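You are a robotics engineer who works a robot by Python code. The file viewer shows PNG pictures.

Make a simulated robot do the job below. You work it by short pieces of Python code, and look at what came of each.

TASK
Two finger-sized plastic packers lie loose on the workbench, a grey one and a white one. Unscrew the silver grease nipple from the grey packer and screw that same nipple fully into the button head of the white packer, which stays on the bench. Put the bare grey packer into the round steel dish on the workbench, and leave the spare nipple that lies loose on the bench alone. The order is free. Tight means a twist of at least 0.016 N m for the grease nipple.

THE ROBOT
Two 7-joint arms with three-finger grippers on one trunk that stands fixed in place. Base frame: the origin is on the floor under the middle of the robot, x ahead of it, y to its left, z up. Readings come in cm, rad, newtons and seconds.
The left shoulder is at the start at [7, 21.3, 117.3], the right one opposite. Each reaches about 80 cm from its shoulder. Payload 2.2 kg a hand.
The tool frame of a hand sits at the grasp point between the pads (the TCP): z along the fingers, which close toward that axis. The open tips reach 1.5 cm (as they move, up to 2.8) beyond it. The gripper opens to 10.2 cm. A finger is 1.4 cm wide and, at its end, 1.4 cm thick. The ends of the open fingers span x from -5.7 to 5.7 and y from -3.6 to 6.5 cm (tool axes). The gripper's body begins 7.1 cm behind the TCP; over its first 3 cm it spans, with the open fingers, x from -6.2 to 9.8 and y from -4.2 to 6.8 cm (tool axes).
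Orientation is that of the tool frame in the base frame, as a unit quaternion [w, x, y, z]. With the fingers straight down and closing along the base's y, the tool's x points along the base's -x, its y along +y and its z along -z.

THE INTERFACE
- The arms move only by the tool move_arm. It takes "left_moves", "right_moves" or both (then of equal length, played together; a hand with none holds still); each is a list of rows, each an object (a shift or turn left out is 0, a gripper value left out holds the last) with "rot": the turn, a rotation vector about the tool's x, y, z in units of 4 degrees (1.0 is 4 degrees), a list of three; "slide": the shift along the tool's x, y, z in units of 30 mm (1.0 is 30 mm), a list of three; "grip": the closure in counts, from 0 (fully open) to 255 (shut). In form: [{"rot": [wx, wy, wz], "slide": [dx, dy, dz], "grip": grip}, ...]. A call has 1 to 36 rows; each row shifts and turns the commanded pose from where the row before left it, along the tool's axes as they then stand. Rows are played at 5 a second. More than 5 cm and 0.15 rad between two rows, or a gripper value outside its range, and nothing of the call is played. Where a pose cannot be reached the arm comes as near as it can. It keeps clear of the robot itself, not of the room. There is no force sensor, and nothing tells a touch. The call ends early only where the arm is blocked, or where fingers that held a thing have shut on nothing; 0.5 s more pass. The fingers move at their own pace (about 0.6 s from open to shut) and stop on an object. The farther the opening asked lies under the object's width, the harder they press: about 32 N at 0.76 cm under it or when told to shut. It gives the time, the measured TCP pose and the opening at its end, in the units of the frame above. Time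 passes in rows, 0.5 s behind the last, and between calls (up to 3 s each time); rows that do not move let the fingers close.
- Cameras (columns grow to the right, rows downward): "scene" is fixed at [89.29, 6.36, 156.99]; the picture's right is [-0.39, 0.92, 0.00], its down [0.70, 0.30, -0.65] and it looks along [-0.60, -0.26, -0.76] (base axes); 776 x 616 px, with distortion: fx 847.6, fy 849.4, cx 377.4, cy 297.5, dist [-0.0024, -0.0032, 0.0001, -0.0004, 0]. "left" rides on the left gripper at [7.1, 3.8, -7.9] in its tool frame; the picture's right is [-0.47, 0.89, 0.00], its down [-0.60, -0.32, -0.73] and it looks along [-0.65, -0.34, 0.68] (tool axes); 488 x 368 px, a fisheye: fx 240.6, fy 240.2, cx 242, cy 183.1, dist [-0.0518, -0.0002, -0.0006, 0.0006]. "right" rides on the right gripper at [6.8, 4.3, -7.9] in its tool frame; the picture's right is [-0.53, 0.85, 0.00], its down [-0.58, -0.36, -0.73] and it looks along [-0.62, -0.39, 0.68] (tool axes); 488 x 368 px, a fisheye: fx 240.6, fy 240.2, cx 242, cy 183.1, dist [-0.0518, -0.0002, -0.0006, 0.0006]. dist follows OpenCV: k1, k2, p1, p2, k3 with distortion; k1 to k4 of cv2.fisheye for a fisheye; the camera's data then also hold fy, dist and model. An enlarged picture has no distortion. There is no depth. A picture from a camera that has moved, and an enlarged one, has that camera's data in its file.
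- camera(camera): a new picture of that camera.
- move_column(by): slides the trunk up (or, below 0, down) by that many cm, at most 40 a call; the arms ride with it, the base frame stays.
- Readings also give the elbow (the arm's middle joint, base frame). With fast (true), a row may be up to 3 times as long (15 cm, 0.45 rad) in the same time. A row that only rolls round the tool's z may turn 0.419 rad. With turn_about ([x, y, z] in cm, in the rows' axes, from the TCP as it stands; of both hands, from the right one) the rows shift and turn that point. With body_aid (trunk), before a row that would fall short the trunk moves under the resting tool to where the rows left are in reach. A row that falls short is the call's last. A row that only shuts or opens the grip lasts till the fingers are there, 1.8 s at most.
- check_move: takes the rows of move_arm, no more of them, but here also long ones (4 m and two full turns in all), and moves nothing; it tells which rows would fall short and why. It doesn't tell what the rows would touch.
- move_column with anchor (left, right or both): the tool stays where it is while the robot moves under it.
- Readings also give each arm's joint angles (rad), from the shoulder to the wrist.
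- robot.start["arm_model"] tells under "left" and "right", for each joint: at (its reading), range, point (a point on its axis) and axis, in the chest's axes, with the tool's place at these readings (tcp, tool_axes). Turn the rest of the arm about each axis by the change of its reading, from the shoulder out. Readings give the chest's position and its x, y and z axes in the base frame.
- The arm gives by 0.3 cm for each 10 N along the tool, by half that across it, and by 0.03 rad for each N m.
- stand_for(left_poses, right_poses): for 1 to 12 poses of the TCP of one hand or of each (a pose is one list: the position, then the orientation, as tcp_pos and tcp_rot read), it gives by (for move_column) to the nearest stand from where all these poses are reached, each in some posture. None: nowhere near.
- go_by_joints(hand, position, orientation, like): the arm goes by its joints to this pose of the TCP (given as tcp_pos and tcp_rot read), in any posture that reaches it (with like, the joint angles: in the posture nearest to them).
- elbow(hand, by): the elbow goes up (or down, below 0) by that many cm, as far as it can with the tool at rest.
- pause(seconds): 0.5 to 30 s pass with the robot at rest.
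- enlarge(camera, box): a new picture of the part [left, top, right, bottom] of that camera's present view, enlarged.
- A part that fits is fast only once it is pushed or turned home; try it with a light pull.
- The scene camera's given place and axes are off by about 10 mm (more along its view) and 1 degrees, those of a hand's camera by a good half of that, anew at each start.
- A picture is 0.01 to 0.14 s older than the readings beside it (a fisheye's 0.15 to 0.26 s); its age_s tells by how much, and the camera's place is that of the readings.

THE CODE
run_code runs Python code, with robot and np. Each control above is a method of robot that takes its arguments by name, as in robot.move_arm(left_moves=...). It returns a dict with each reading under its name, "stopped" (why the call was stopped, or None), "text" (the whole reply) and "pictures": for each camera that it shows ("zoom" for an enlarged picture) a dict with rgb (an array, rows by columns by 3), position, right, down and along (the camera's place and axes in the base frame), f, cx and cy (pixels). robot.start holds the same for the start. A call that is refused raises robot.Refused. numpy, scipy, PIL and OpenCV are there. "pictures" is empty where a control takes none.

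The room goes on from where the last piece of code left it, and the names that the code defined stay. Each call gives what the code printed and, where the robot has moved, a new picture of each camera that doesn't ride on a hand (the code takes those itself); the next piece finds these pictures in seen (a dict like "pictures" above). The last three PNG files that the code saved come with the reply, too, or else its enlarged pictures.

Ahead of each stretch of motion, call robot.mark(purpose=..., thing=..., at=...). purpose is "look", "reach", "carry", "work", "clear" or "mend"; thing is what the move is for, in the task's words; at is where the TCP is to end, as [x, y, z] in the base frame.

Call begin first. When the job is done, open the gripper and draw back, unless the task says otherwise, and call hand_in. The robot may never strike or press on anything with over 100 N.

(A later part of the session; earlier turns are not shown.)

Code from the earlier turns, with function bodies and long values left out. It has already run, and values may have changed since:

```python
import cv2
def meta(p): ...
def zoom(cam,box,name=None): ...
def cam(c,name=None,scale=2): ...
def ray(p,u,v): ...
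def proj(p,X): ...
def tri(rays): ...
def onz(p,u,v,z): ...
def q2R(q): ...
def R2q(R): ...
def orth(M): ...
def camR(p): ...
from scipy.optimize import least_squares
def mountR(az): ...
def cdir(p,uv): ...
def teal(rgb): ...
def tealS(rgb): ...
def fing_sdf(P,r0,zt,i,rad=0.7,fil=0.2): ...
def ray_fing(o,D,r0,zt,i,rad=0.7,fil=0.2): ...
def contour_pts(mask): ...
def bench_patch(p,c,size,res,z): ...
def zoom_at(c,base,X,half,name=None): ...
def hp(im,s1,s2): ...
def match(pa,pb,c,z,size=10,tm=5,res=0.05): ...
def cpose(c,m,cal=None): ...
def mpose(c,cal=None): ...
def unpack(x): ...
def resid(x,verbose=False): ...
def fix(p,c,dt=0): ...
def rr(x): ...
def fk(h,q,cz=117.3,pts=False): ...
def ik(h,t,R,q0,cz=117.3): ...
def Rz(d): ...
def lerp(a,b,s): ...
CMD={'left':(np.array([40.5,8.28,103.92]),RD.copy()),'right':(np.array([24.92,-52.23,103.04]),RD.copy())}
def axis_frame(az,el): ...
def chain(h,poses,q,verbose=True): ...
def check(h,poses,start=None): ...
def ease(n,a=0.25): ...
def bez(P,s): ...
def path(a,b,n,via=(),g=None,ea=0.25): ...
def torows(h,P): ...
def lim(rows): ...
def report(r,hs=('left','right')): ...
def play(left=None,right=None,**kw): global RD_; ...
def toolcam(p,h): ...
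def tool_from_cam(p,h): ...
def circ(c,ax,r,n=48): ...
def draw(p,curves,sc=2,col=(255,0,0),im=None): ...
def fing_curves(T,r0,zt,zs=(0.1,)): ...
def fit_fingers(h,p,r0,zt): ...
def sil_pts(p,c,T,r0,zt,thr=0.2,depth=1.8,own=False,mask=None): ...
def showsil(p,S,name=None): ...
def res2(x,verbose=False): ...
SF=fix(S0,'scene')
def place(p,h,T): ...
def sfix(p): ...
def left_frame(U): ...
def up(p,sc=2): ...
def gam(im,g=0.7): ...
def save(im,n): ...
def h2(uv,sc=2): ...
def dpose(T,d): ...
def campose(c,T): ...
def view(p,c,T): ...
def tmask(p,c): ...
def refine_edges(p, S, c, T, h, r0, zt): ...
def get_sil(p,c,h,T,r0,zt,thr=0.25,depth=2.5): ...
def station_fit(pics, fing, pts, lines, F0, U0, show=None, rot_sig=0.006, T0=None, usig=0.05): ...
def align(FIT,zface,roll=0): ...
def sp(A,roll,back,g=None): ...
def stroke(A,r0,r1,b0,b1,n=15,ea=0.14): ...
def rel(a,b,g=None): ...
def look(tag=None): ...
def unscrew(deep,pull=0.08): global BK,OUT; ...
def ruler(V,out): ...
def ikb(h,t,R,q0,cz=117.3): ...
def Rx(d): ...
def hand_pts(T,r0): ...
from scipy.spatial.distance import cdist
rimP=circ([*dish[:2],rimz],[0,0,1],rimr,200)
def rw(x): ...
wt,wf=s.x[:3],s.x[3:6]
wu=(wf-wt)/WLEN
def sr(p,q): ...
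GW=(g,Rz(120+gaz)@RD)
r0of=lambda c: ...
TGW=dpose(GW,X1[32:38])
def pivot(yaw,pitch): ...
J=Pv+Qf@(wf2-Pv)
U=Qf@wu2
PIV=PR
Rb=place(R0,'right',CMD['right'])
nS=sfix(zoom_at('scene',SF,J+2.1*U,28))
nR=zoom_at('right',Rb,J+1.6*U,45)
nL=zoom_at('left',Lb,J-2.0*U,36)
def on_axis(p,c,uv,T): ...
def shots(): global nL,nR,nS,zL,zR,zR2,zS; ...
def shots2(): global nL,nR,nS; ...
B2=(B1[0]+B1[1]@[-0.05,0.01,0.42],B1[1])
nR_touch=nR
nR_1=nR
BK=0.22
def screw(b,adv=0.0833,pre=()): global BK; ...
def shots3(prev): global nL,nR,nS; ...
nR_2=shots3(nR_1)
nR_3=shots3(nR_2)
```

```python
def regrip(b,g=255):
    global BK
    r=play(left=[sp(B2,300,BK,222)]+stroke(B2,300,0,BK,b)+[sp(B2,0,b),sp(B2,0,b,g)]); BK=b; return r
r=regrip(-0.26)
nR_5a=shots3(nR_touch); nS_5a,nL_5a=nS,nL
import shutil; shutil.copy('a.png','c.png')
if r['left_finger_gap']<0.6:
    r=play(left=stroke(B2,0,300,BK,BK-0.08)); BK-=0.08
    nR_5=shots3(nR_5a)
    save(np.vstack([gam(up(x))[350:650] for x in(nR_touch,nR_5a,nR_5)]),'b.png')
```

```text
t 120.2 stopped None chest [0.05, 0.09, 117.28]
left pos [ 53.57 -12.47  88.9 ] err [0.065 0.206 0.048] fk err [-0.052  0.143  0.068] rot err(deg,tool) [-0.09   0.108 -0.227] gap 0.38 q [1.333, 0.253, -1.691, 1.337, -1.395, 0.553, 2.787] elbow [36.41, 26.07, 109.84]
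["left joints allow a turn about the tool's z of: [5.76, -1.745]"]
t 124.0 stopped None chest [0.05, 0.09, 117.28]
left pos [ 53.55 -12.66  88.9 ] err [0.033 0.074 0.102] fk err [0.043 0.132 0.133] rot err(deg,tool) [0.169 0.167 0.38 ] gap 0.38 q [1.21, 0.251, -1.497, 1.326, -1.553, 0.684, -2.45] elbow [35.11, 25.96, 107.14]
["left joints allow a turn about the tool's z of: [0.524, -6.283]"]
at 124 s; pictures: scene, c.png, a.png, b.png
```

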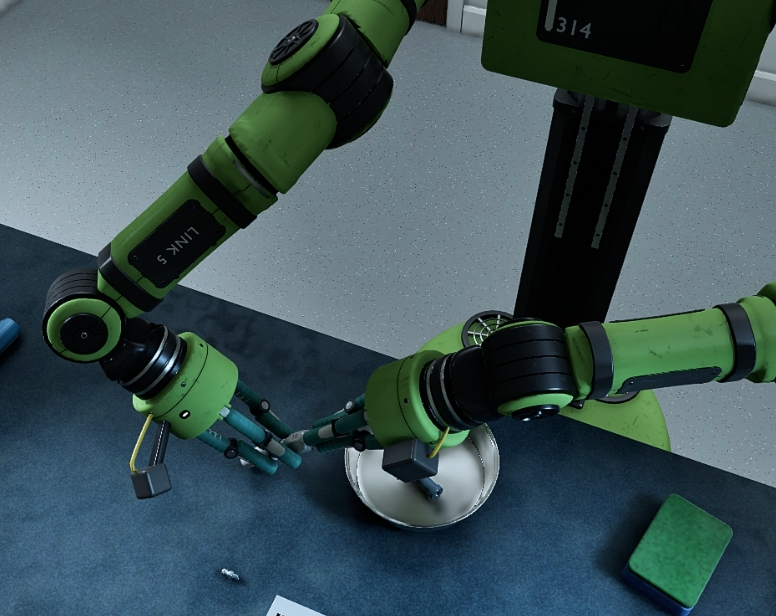

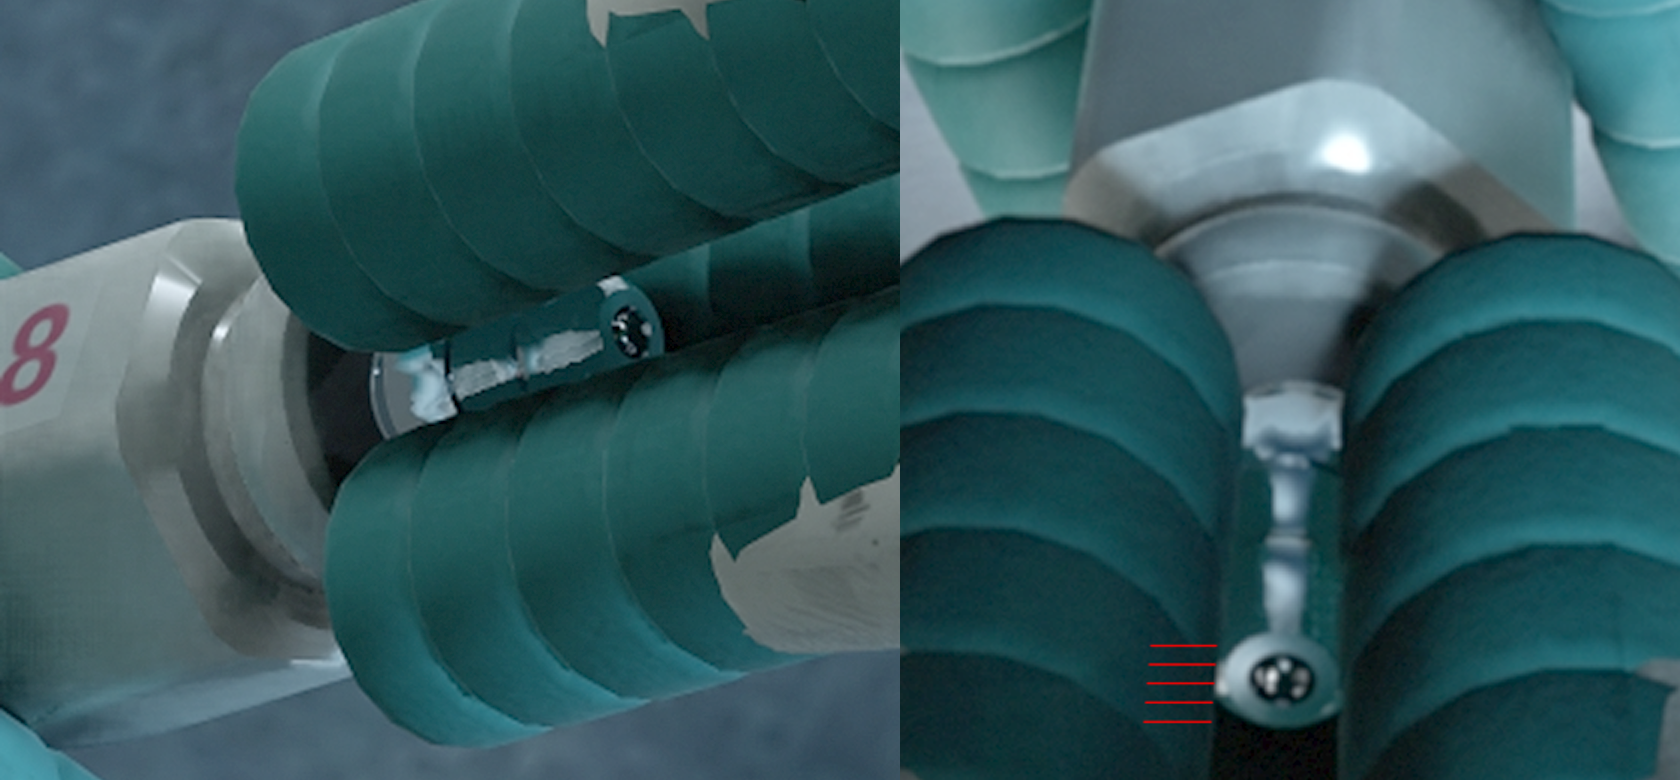

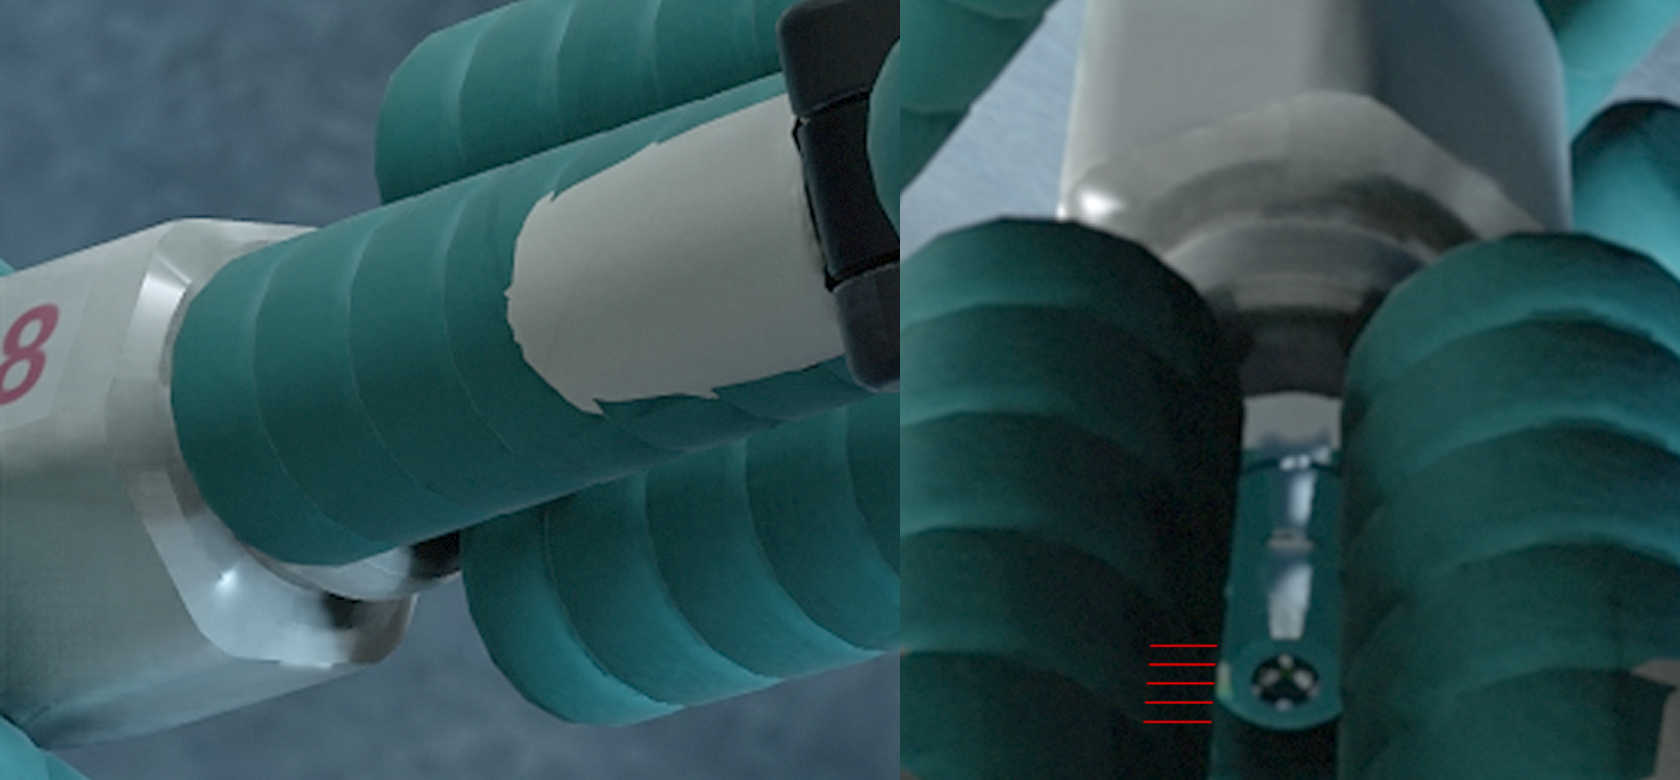

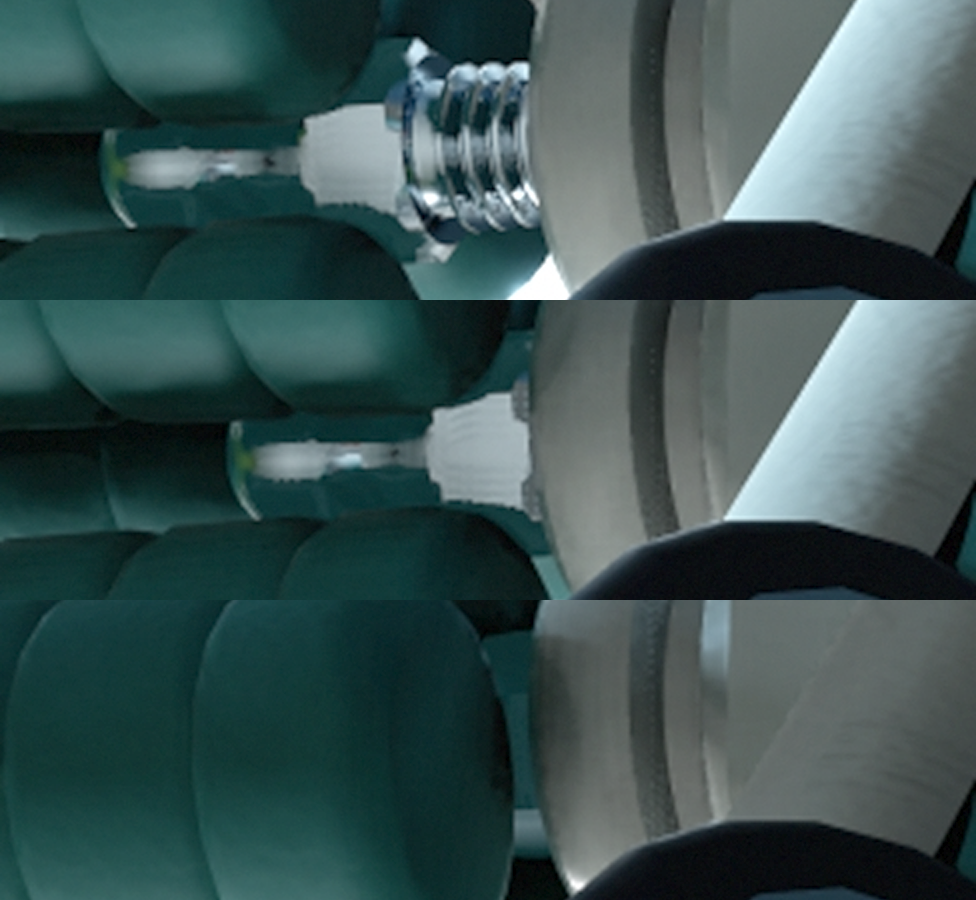

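```python
r=regrip(-0.32,250)
nR_6a=shots3(nR_5a); nS_6a,nL_6a=nS,nL
shutil.copy('a.png','c.png')
if r['left_finger_gap']<0.7:
    r=play(left=stroke(B2,0,240,BK,BK-0.065,n=14,ea=0.22)); BK-=0.065
    nR_6=shots3(nR_6a); nS_6,nL_6=nS,nL
    save(np.vstack([gam(up(x))[350:650] for x in(nR_5a,nR_6a,nR_6)]),'b.png')
```

```text
t 128.8 stopped None chest [0.05, 0.08, 117.32]
left pos [ 53.39 -12.71  88.89] err [-0.124  0.01   0.078] fk err [-0.103  0.088 -0.01 ] rot err(deg,tool) [-0.115 -0.098  0.043] gap 0.4 q [1.328, 0.251, -1.688, 1.337, -1.407, 0.552, 2.789] elbow [36.25, 25.99, 109.97]
["left joints allow a turn about the tool's z of: [5.76, -1.745]"]
t 132.7 stopped None chest [0.06, 0.08, 117.33]
left pos [ 53.43 -12.75  88.85] err [-0.093  0.017  0.082] fk err [-0.001  0.135  0.033] rot err(deg,tool) [-0.164  0.077  0.154] gap 0.45 q [1.218, 0.25, -1.513, 1.326, -1.548, 0.674, -1.395] elbow [35.01, 26.23, 107.23]
["left joints allow a turn about the tool's z of: [1.571, -5.934]"]
at 133 s; pictures: scene, c.png, a.png, b.png
```

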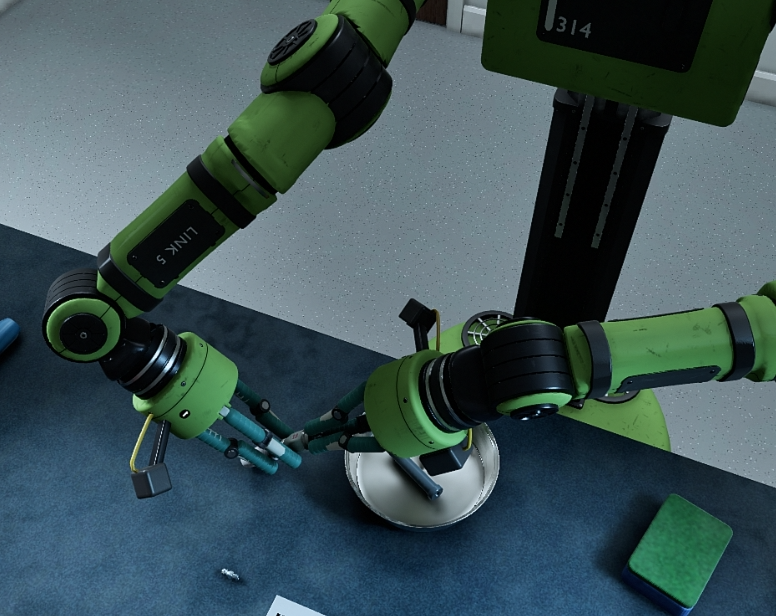

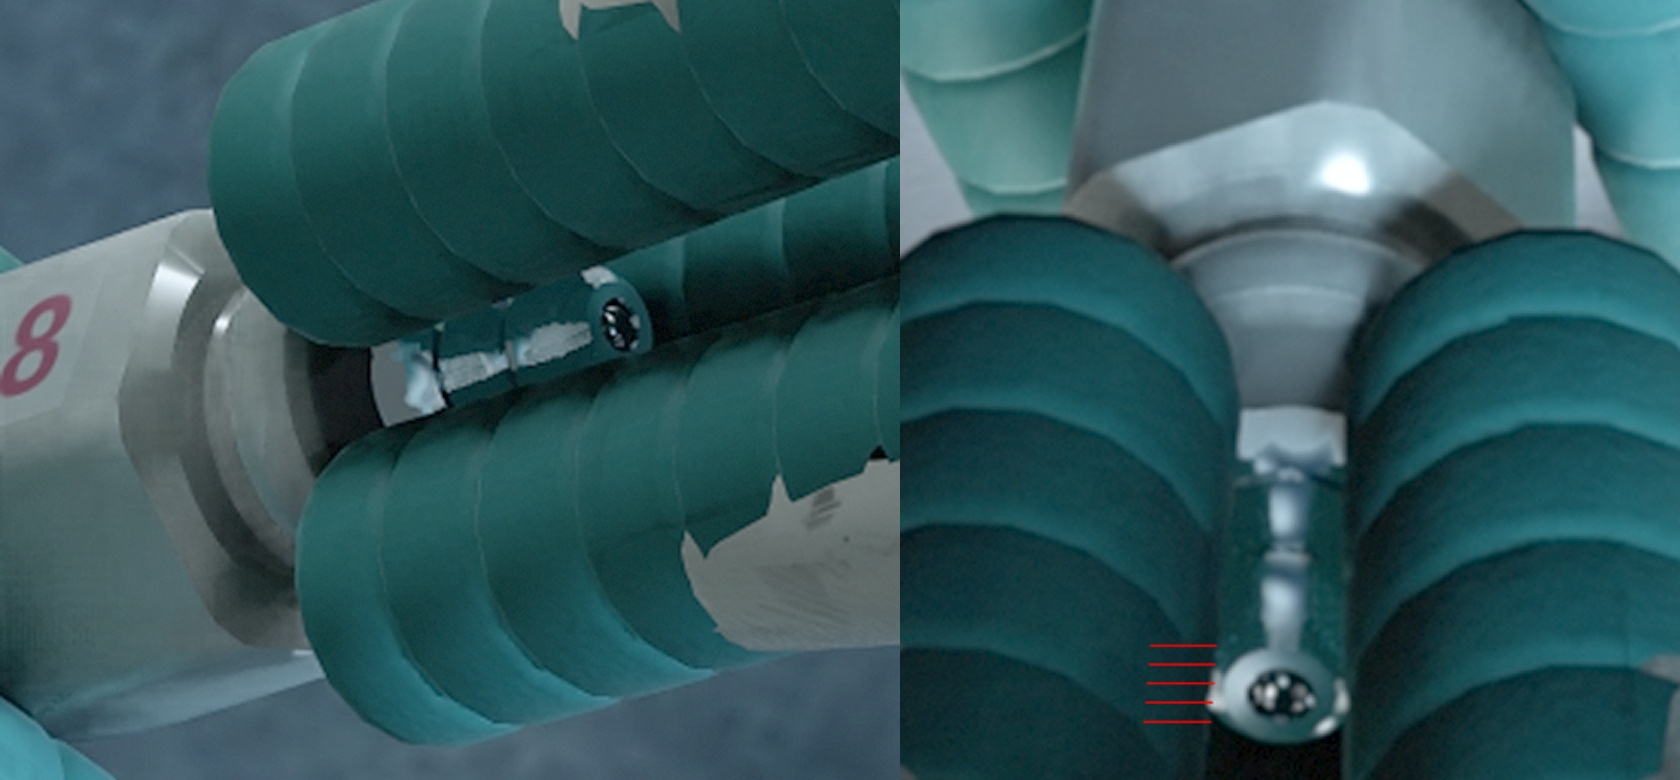

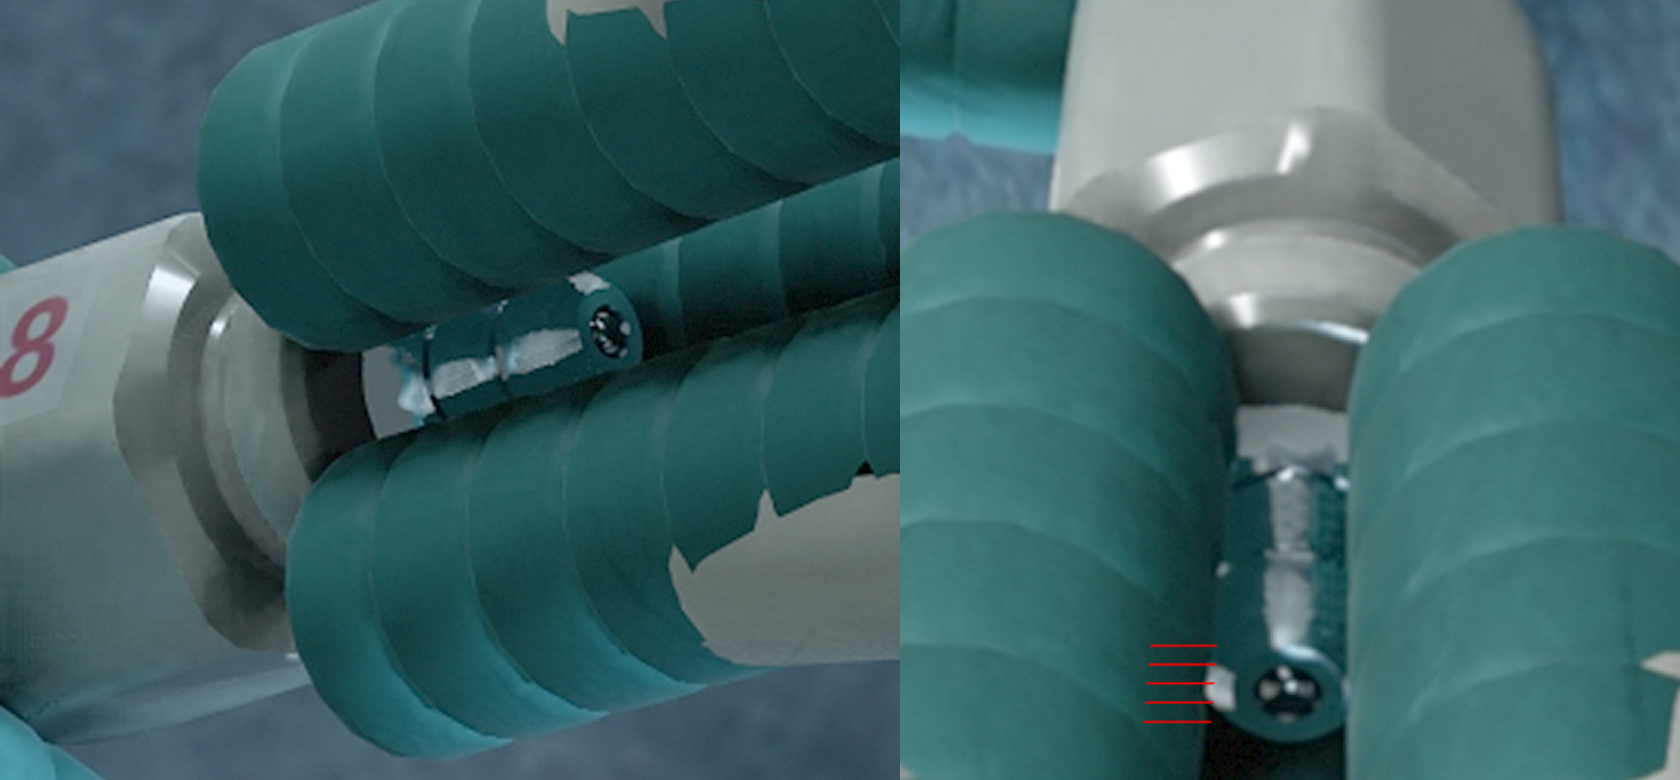

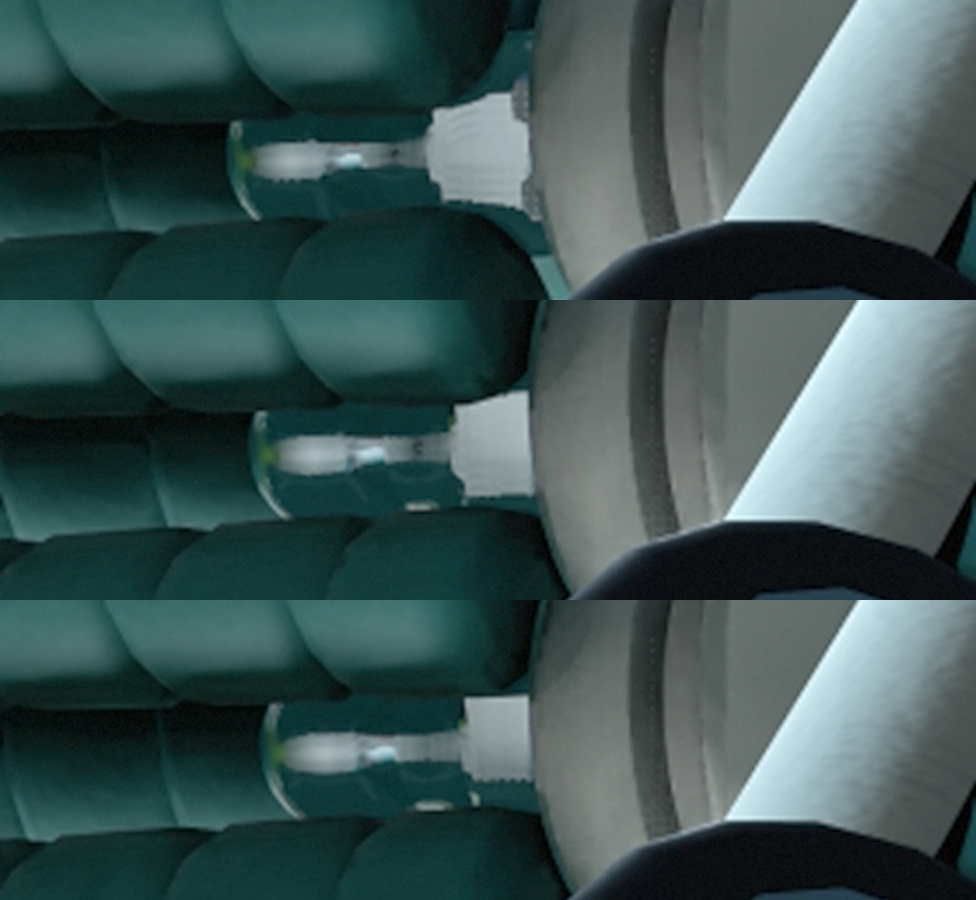

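```python
r=play(left=stroke(B2,240,285,BK,BK+0.02,n=5,ea=0.3)); BK+=0.02
nR_7=shots3(nR_6); nS_7,nL_7=nS,nL
```

```text
t 134.3 stopped None chest [0.06, 0.08, 117.33]
left pos [ 53.28 -12.62  88.94] err [-0.24   0.132  0.158] fk err [-0.028  0.057  0.011] rot err(deg,tool) [-0.046  0.194  0.062] gap 0.54 q [1.21, 0.248, -1.501, 1.325, -1.557, 0.682, -2.18] elbow [35.25, 26.26, 106.87]
["left joints allow a turn about the tool's z of: [0.698, -5.236]"]
at 134 s; pictures: scene, a.png, b.png
```

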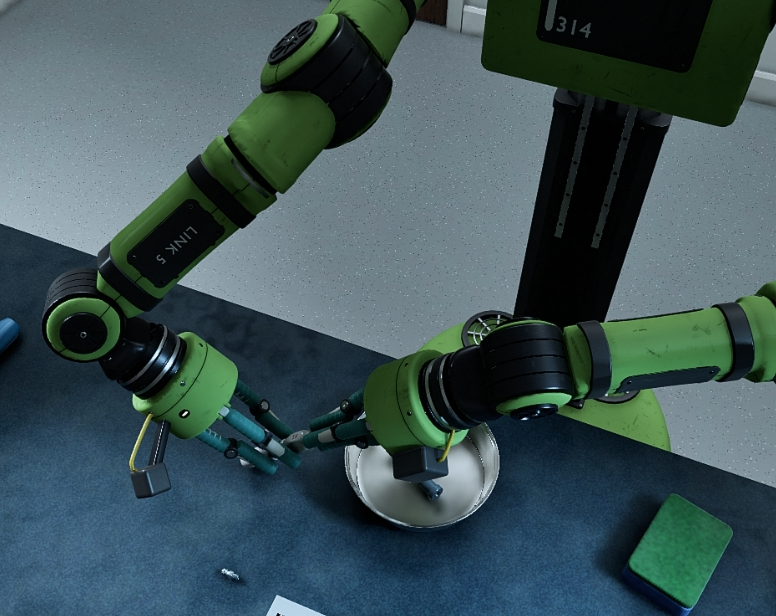

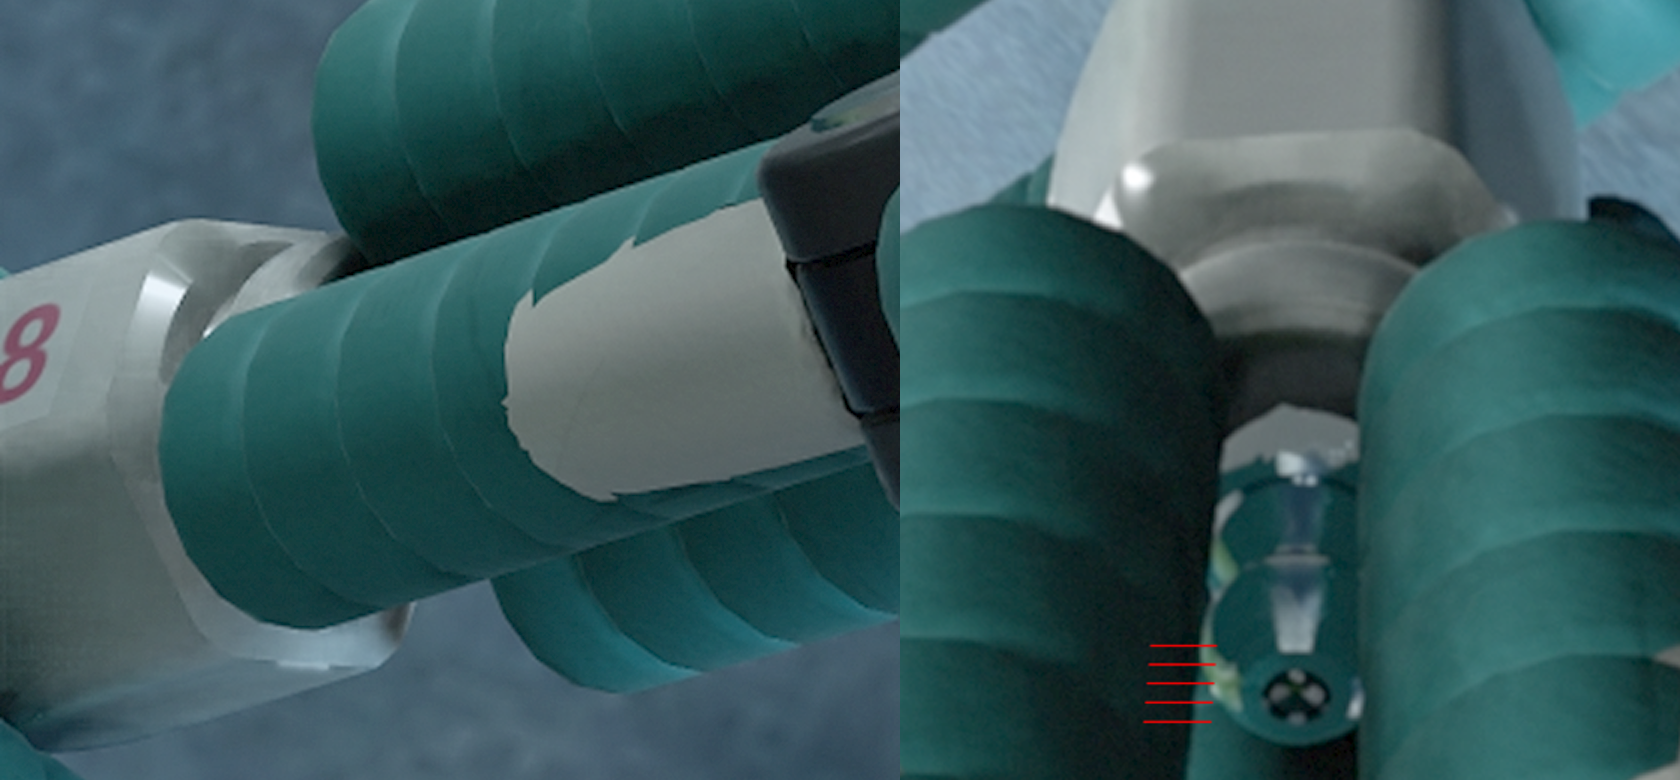

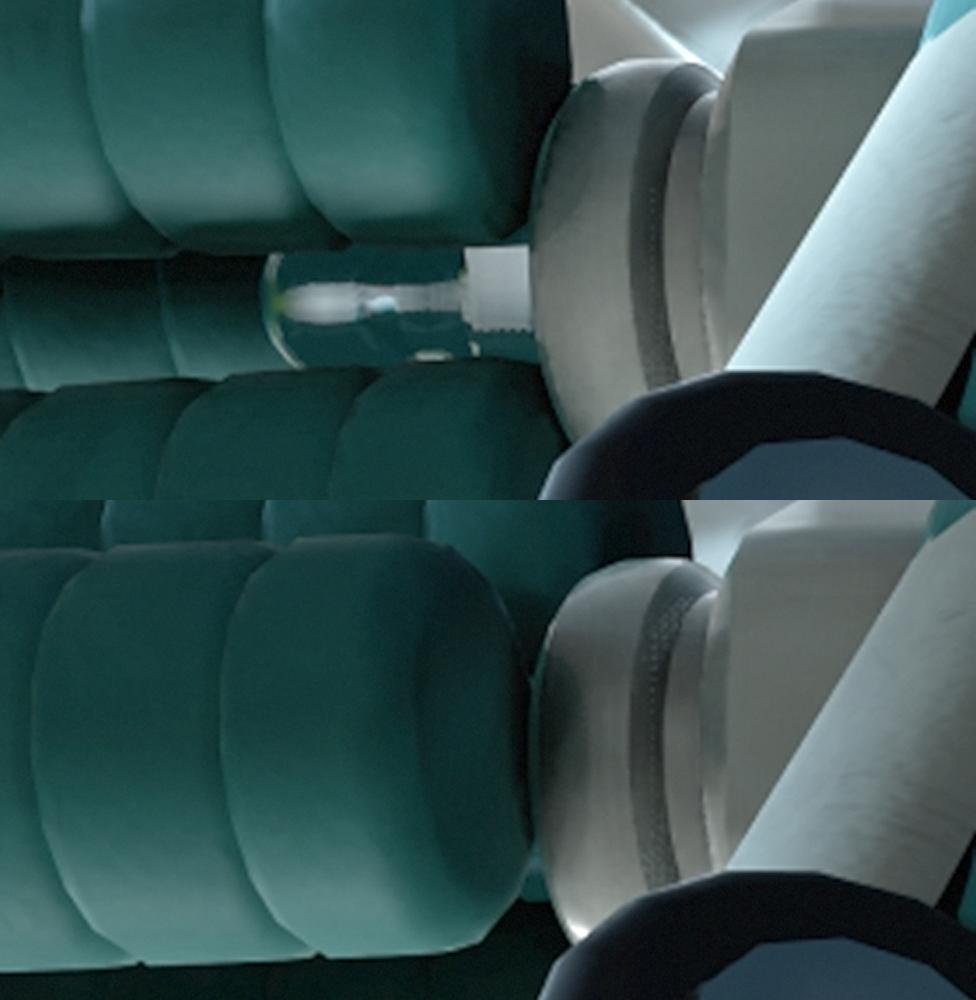

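```python
LEND=(CMD['left'][0]+17*U+[-1,2,0],CMD['left'][1])
robot.mark(purpose='clear',thing='grease nipple, now tight in the white packer',at=LEND[0].round(1).tolist())
r=play(left=[sp(B2,285,BK,200)])
nS=sfix(zoom_at('scene',SF,J+0.3*U,22)); nR=zoom_at('right',Rb,J+0.3*U,26); nL=zoom('left',[208,108,268,168])
save(gam(up(nS),.6),'a.png');save(gam(up(nR),.7),'b.png');save(gam(up(nL),.6),'c.png')
```

```text
t 134.9 stopped None chest [0.05, 0.09, 117.33]
left pos [ 53.29 -12.64  88.99] err [-0.23   0.112  0.208] fk err [0.012 0.046 0.072] rot err(deg,tool) [-0.035  0.135  0.212] gap 2.05 q [1.211, 0.248, -1.501, 1.325, -1.557, 0.681, -2.182] elbow [35.23, 25.91, 106.85]
["left joints allow a turn about the tool's z of: [0.698, -5.236]"]
at 135 s; pictures: scene, a.png, b.png, c.png
```

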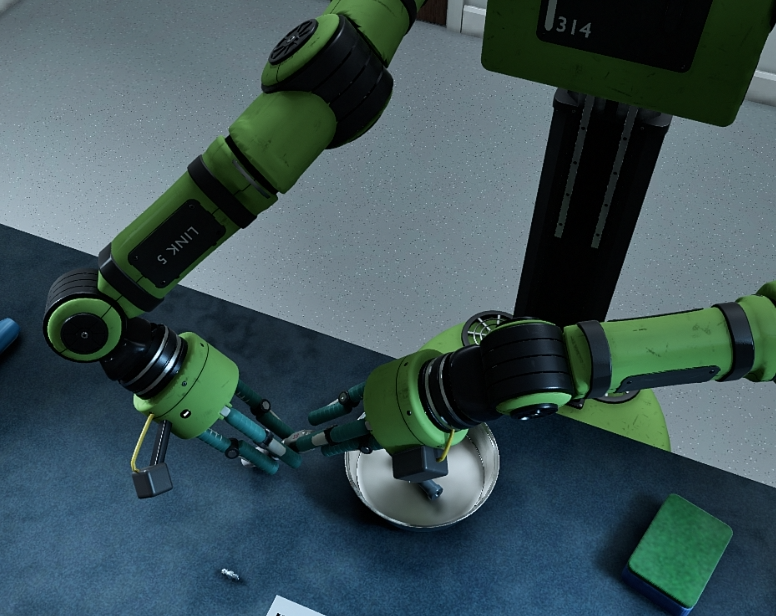

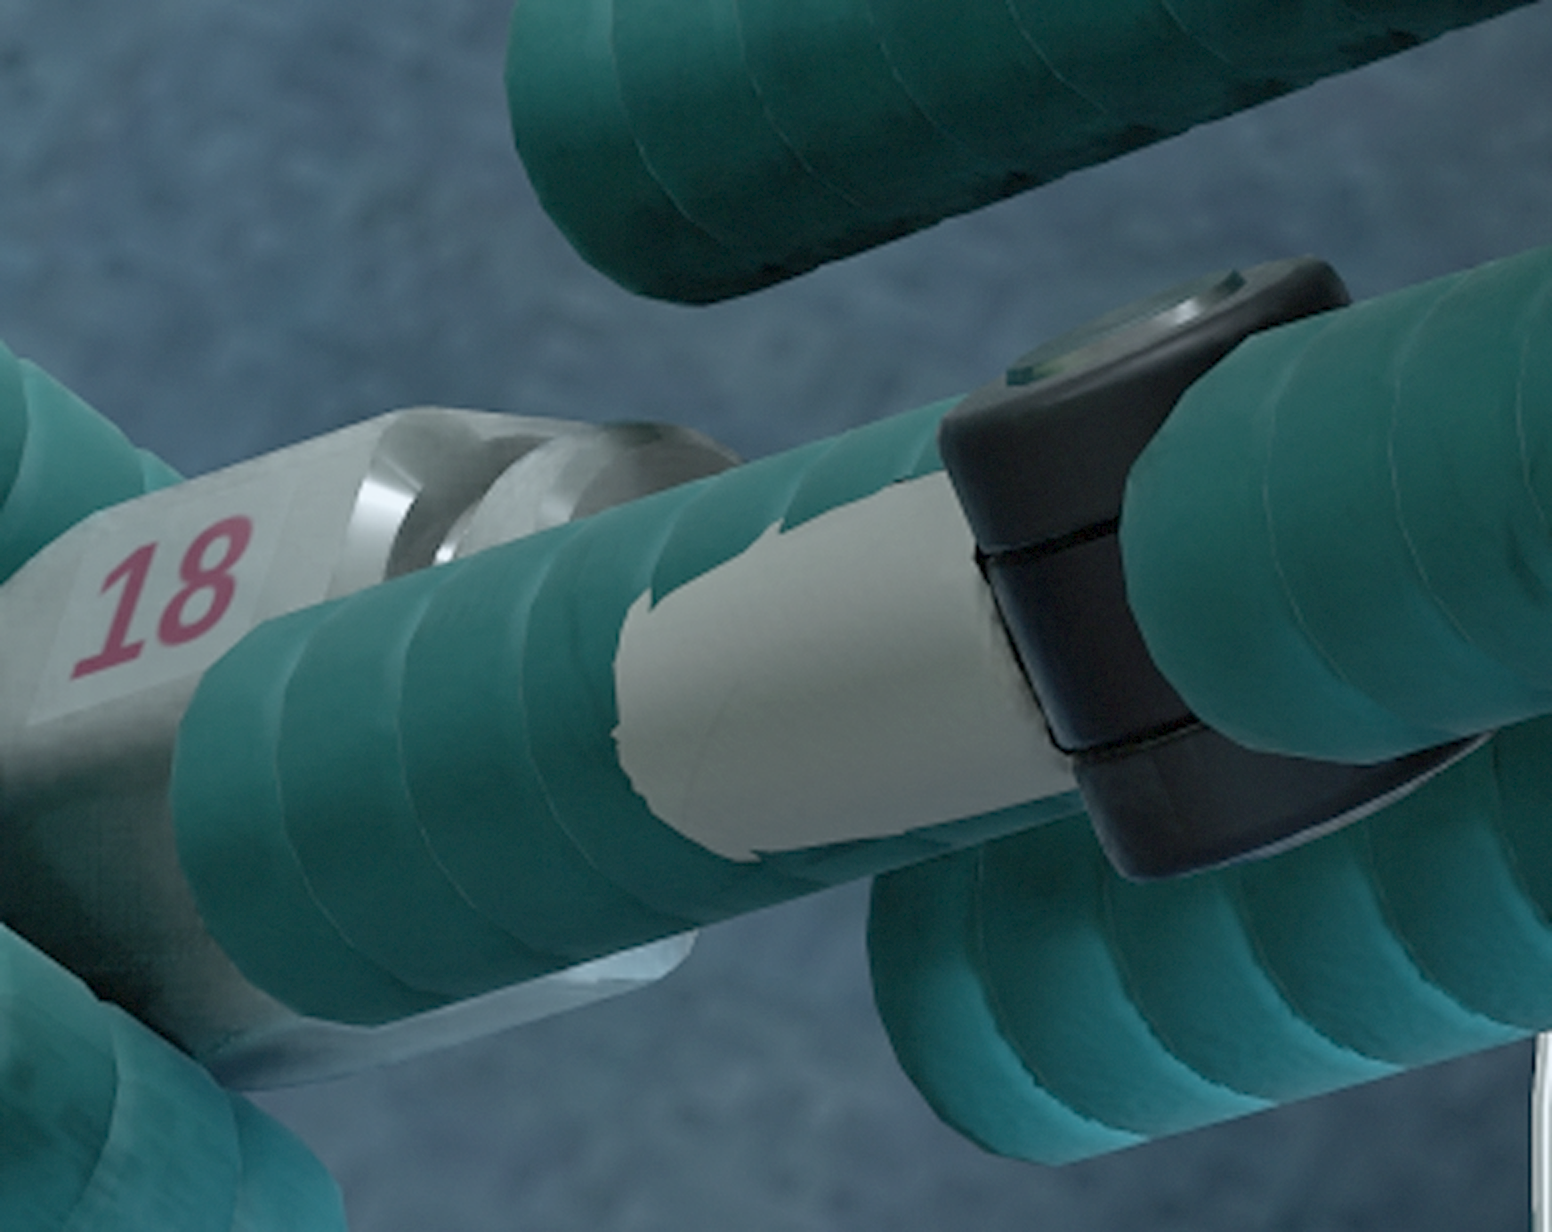

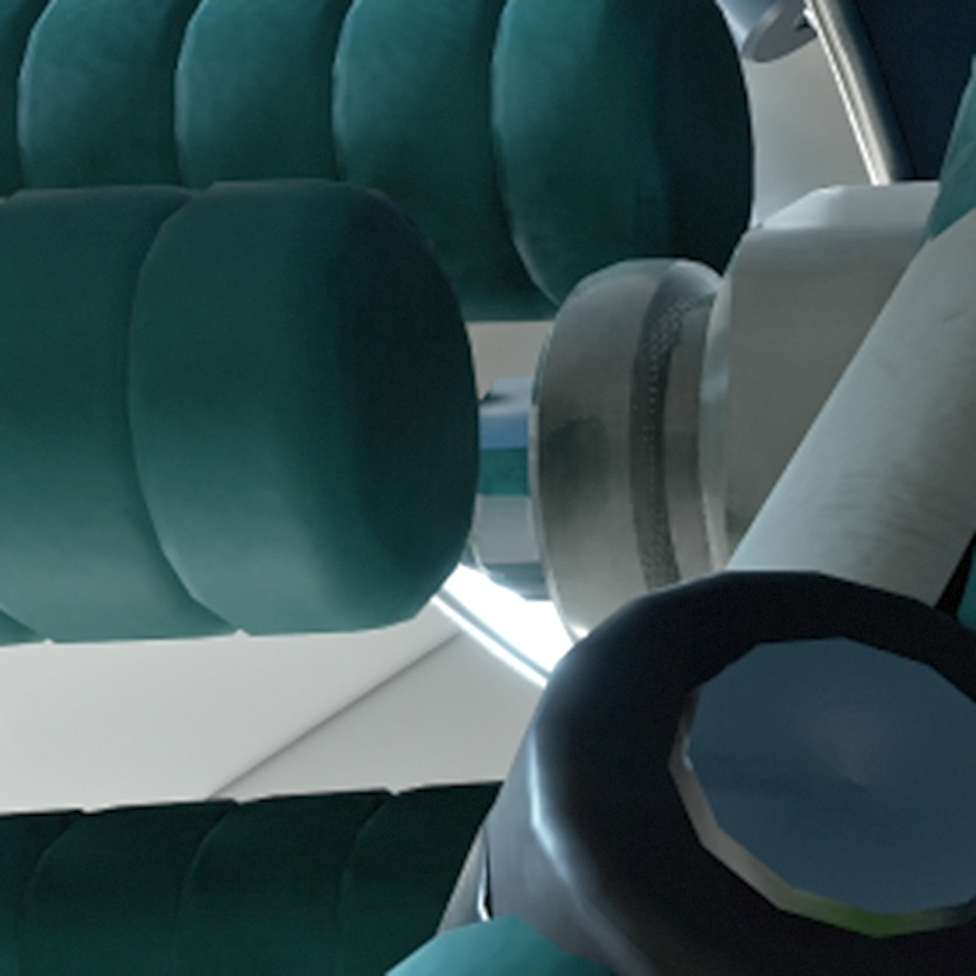

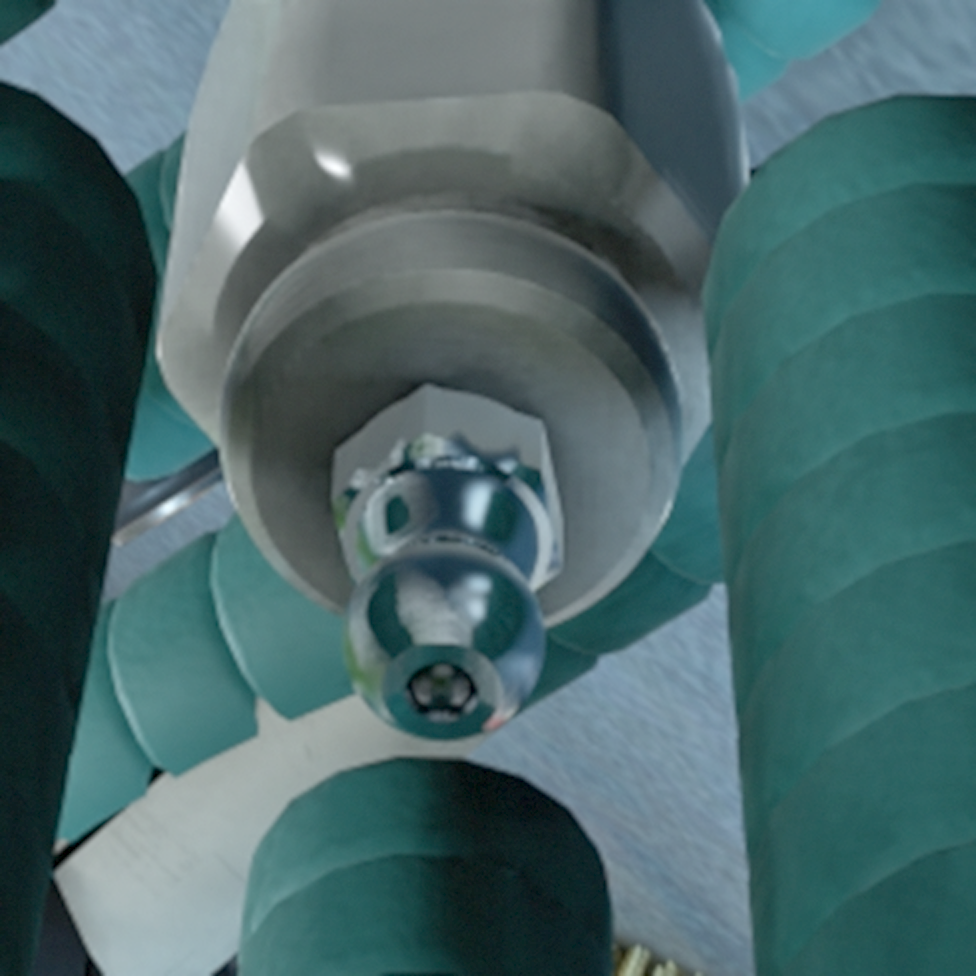

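```python
t=toolcam(nL,'left'); o,d=ray(t,*h2((441,690))); top=o+d*(-(o[:2]@d[:2])/(d[:2]@d[:2])); print(top)
def rface(x):
    return [np.linalg.norm(onz(t,*h2(q),x[0])[:2]-top[:2])-x[1] for q in[(455,266),(340,297),(570,305),(247,440),(659,450),(300,575),(600,588)]]
s=least_squares(rface,[2.7,.7]); print(s.x,s.fun,'stand-out',s.x[0]-top[2])
save(draw(t,[circ(top+[0,0,1.175],[0,0,1],.69),circ(top,[0,0,1],.19)],im=gam(up(nL),.6)),'a.png')
PRb=[CMD['right']]*3+[p for p in PIV[::-1][1:]]+[GW]
PLb=[(p[0],p[1],np.interp(j,[2,12],[200,0])) for j,p in enumerate(path(CMD['left'],LEND,14,via=[CMD['left'][0]+8*U],ea=0.3))]
print(robot.check_move(right_moves=torows('right',PRb),left_moves=torows('left',PLb+[LEND]*(len(PRb)-14)))['text'])
print([round(float(cdist(hand_pts(p,2),hand_pts(l,r0of(l[2]))).min()),1) for p,l in zip(PRb,PLb+[PLb[-1]]*20)])
print([round(float(cdist(hand_pts(l,r0of(l[2])),rimP).min()),1) for l in PLb])
```

```text
[-0.041  0.067  1.67 ]
[2.928 0.737] [ 0.026 -0.003  0.001 -0.033 -0.02   0.006  0.023] stand-out 1.257966756142574
every row is in reach
[1.7, 2.2, 3.0, 4.2, 5.9, 7.7, 9.7, 11.5, 12.9, 14.4, 15.7, 16.5, 16.8, 16.6, 16.1, 15.4, 14.9, 14.3, 14.0, 14.0, 14.3, 14.9, 15.1, 15.2, 15.2]
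[1.9, 2.0, 2.4, 3.2, 4.6, 6.0, 7.3, 8.1, 8.4, 8.7, 9.2, 9.6, 9.8, 9.9]
at 135 s; pictures: scene, a.png
```

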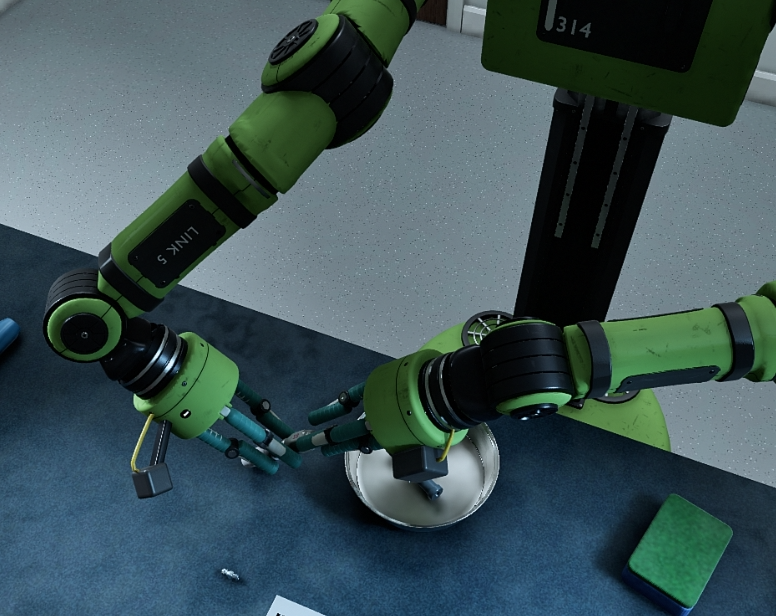

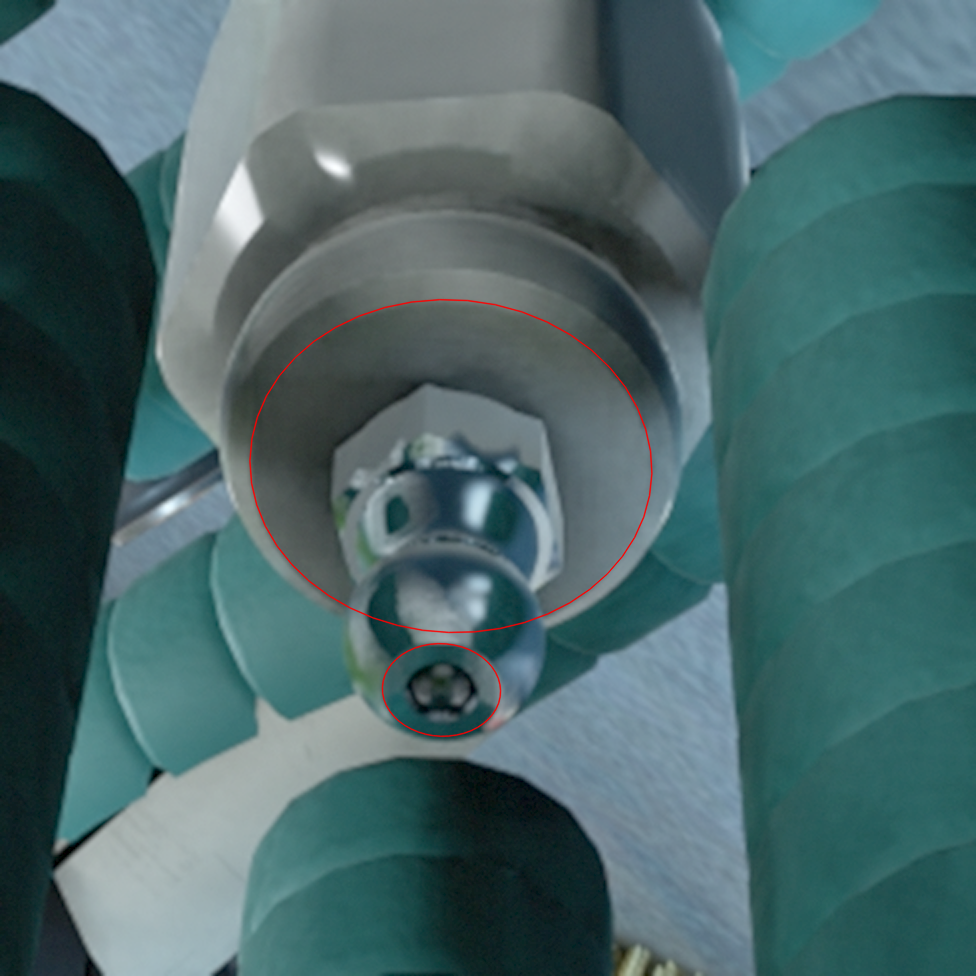

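```python
robot.mark(purpose='carry',thing='white packer: lay it back down on the bench',at=GW[0].round(1).tolist())
r=play(left=PLb,right=PRb)
a=sfix(zoom('scene',[165,475,265,554])); b=zoom('right',[125,90,345,310])
cur=[circ(wt,wu,.9),circ(wf,wu,.78)]
save(draw(a,cur),'a.png'); save(draw(place(b,'right',TGW),cur),'b.png')
```

```text
t 140.4 stopped None chest [0.03, 0.08, 117.31]
left pos [ 49.84   1.61 100.42] err [-0.092  0.187  0.06 ] fk err [-0.047 -0.004  0.067] rot err(deg,tool) [ 0.205  0.042 -0.015] gap 9.99 q [1.363, 0.749, -1.386, 1.822, -1.389, 0.859, -2.135] elbow [30.59, 40.02, 112.93]
right pos [ 60.66 -21.88  82.98] err [ 0.113 -0.095  0.18 ] fk err [ 0.126 -0.043  0.156] rot err(deg,tool) [ 0.126  0.191 -0.182] gap 2.35 q [1.595, -0.311, 2.278, 0.855, 1.047, 1.077, 0.763] elbow [36.27, -14.26, 115.99]
["left joints allow a turn about the tool's z of: [0.873, -6.283]", "right joints allow a turn about the tool's z of: [2.269, -3.84]"]
at 140 s; pictures: scene, a.png, b.png
```

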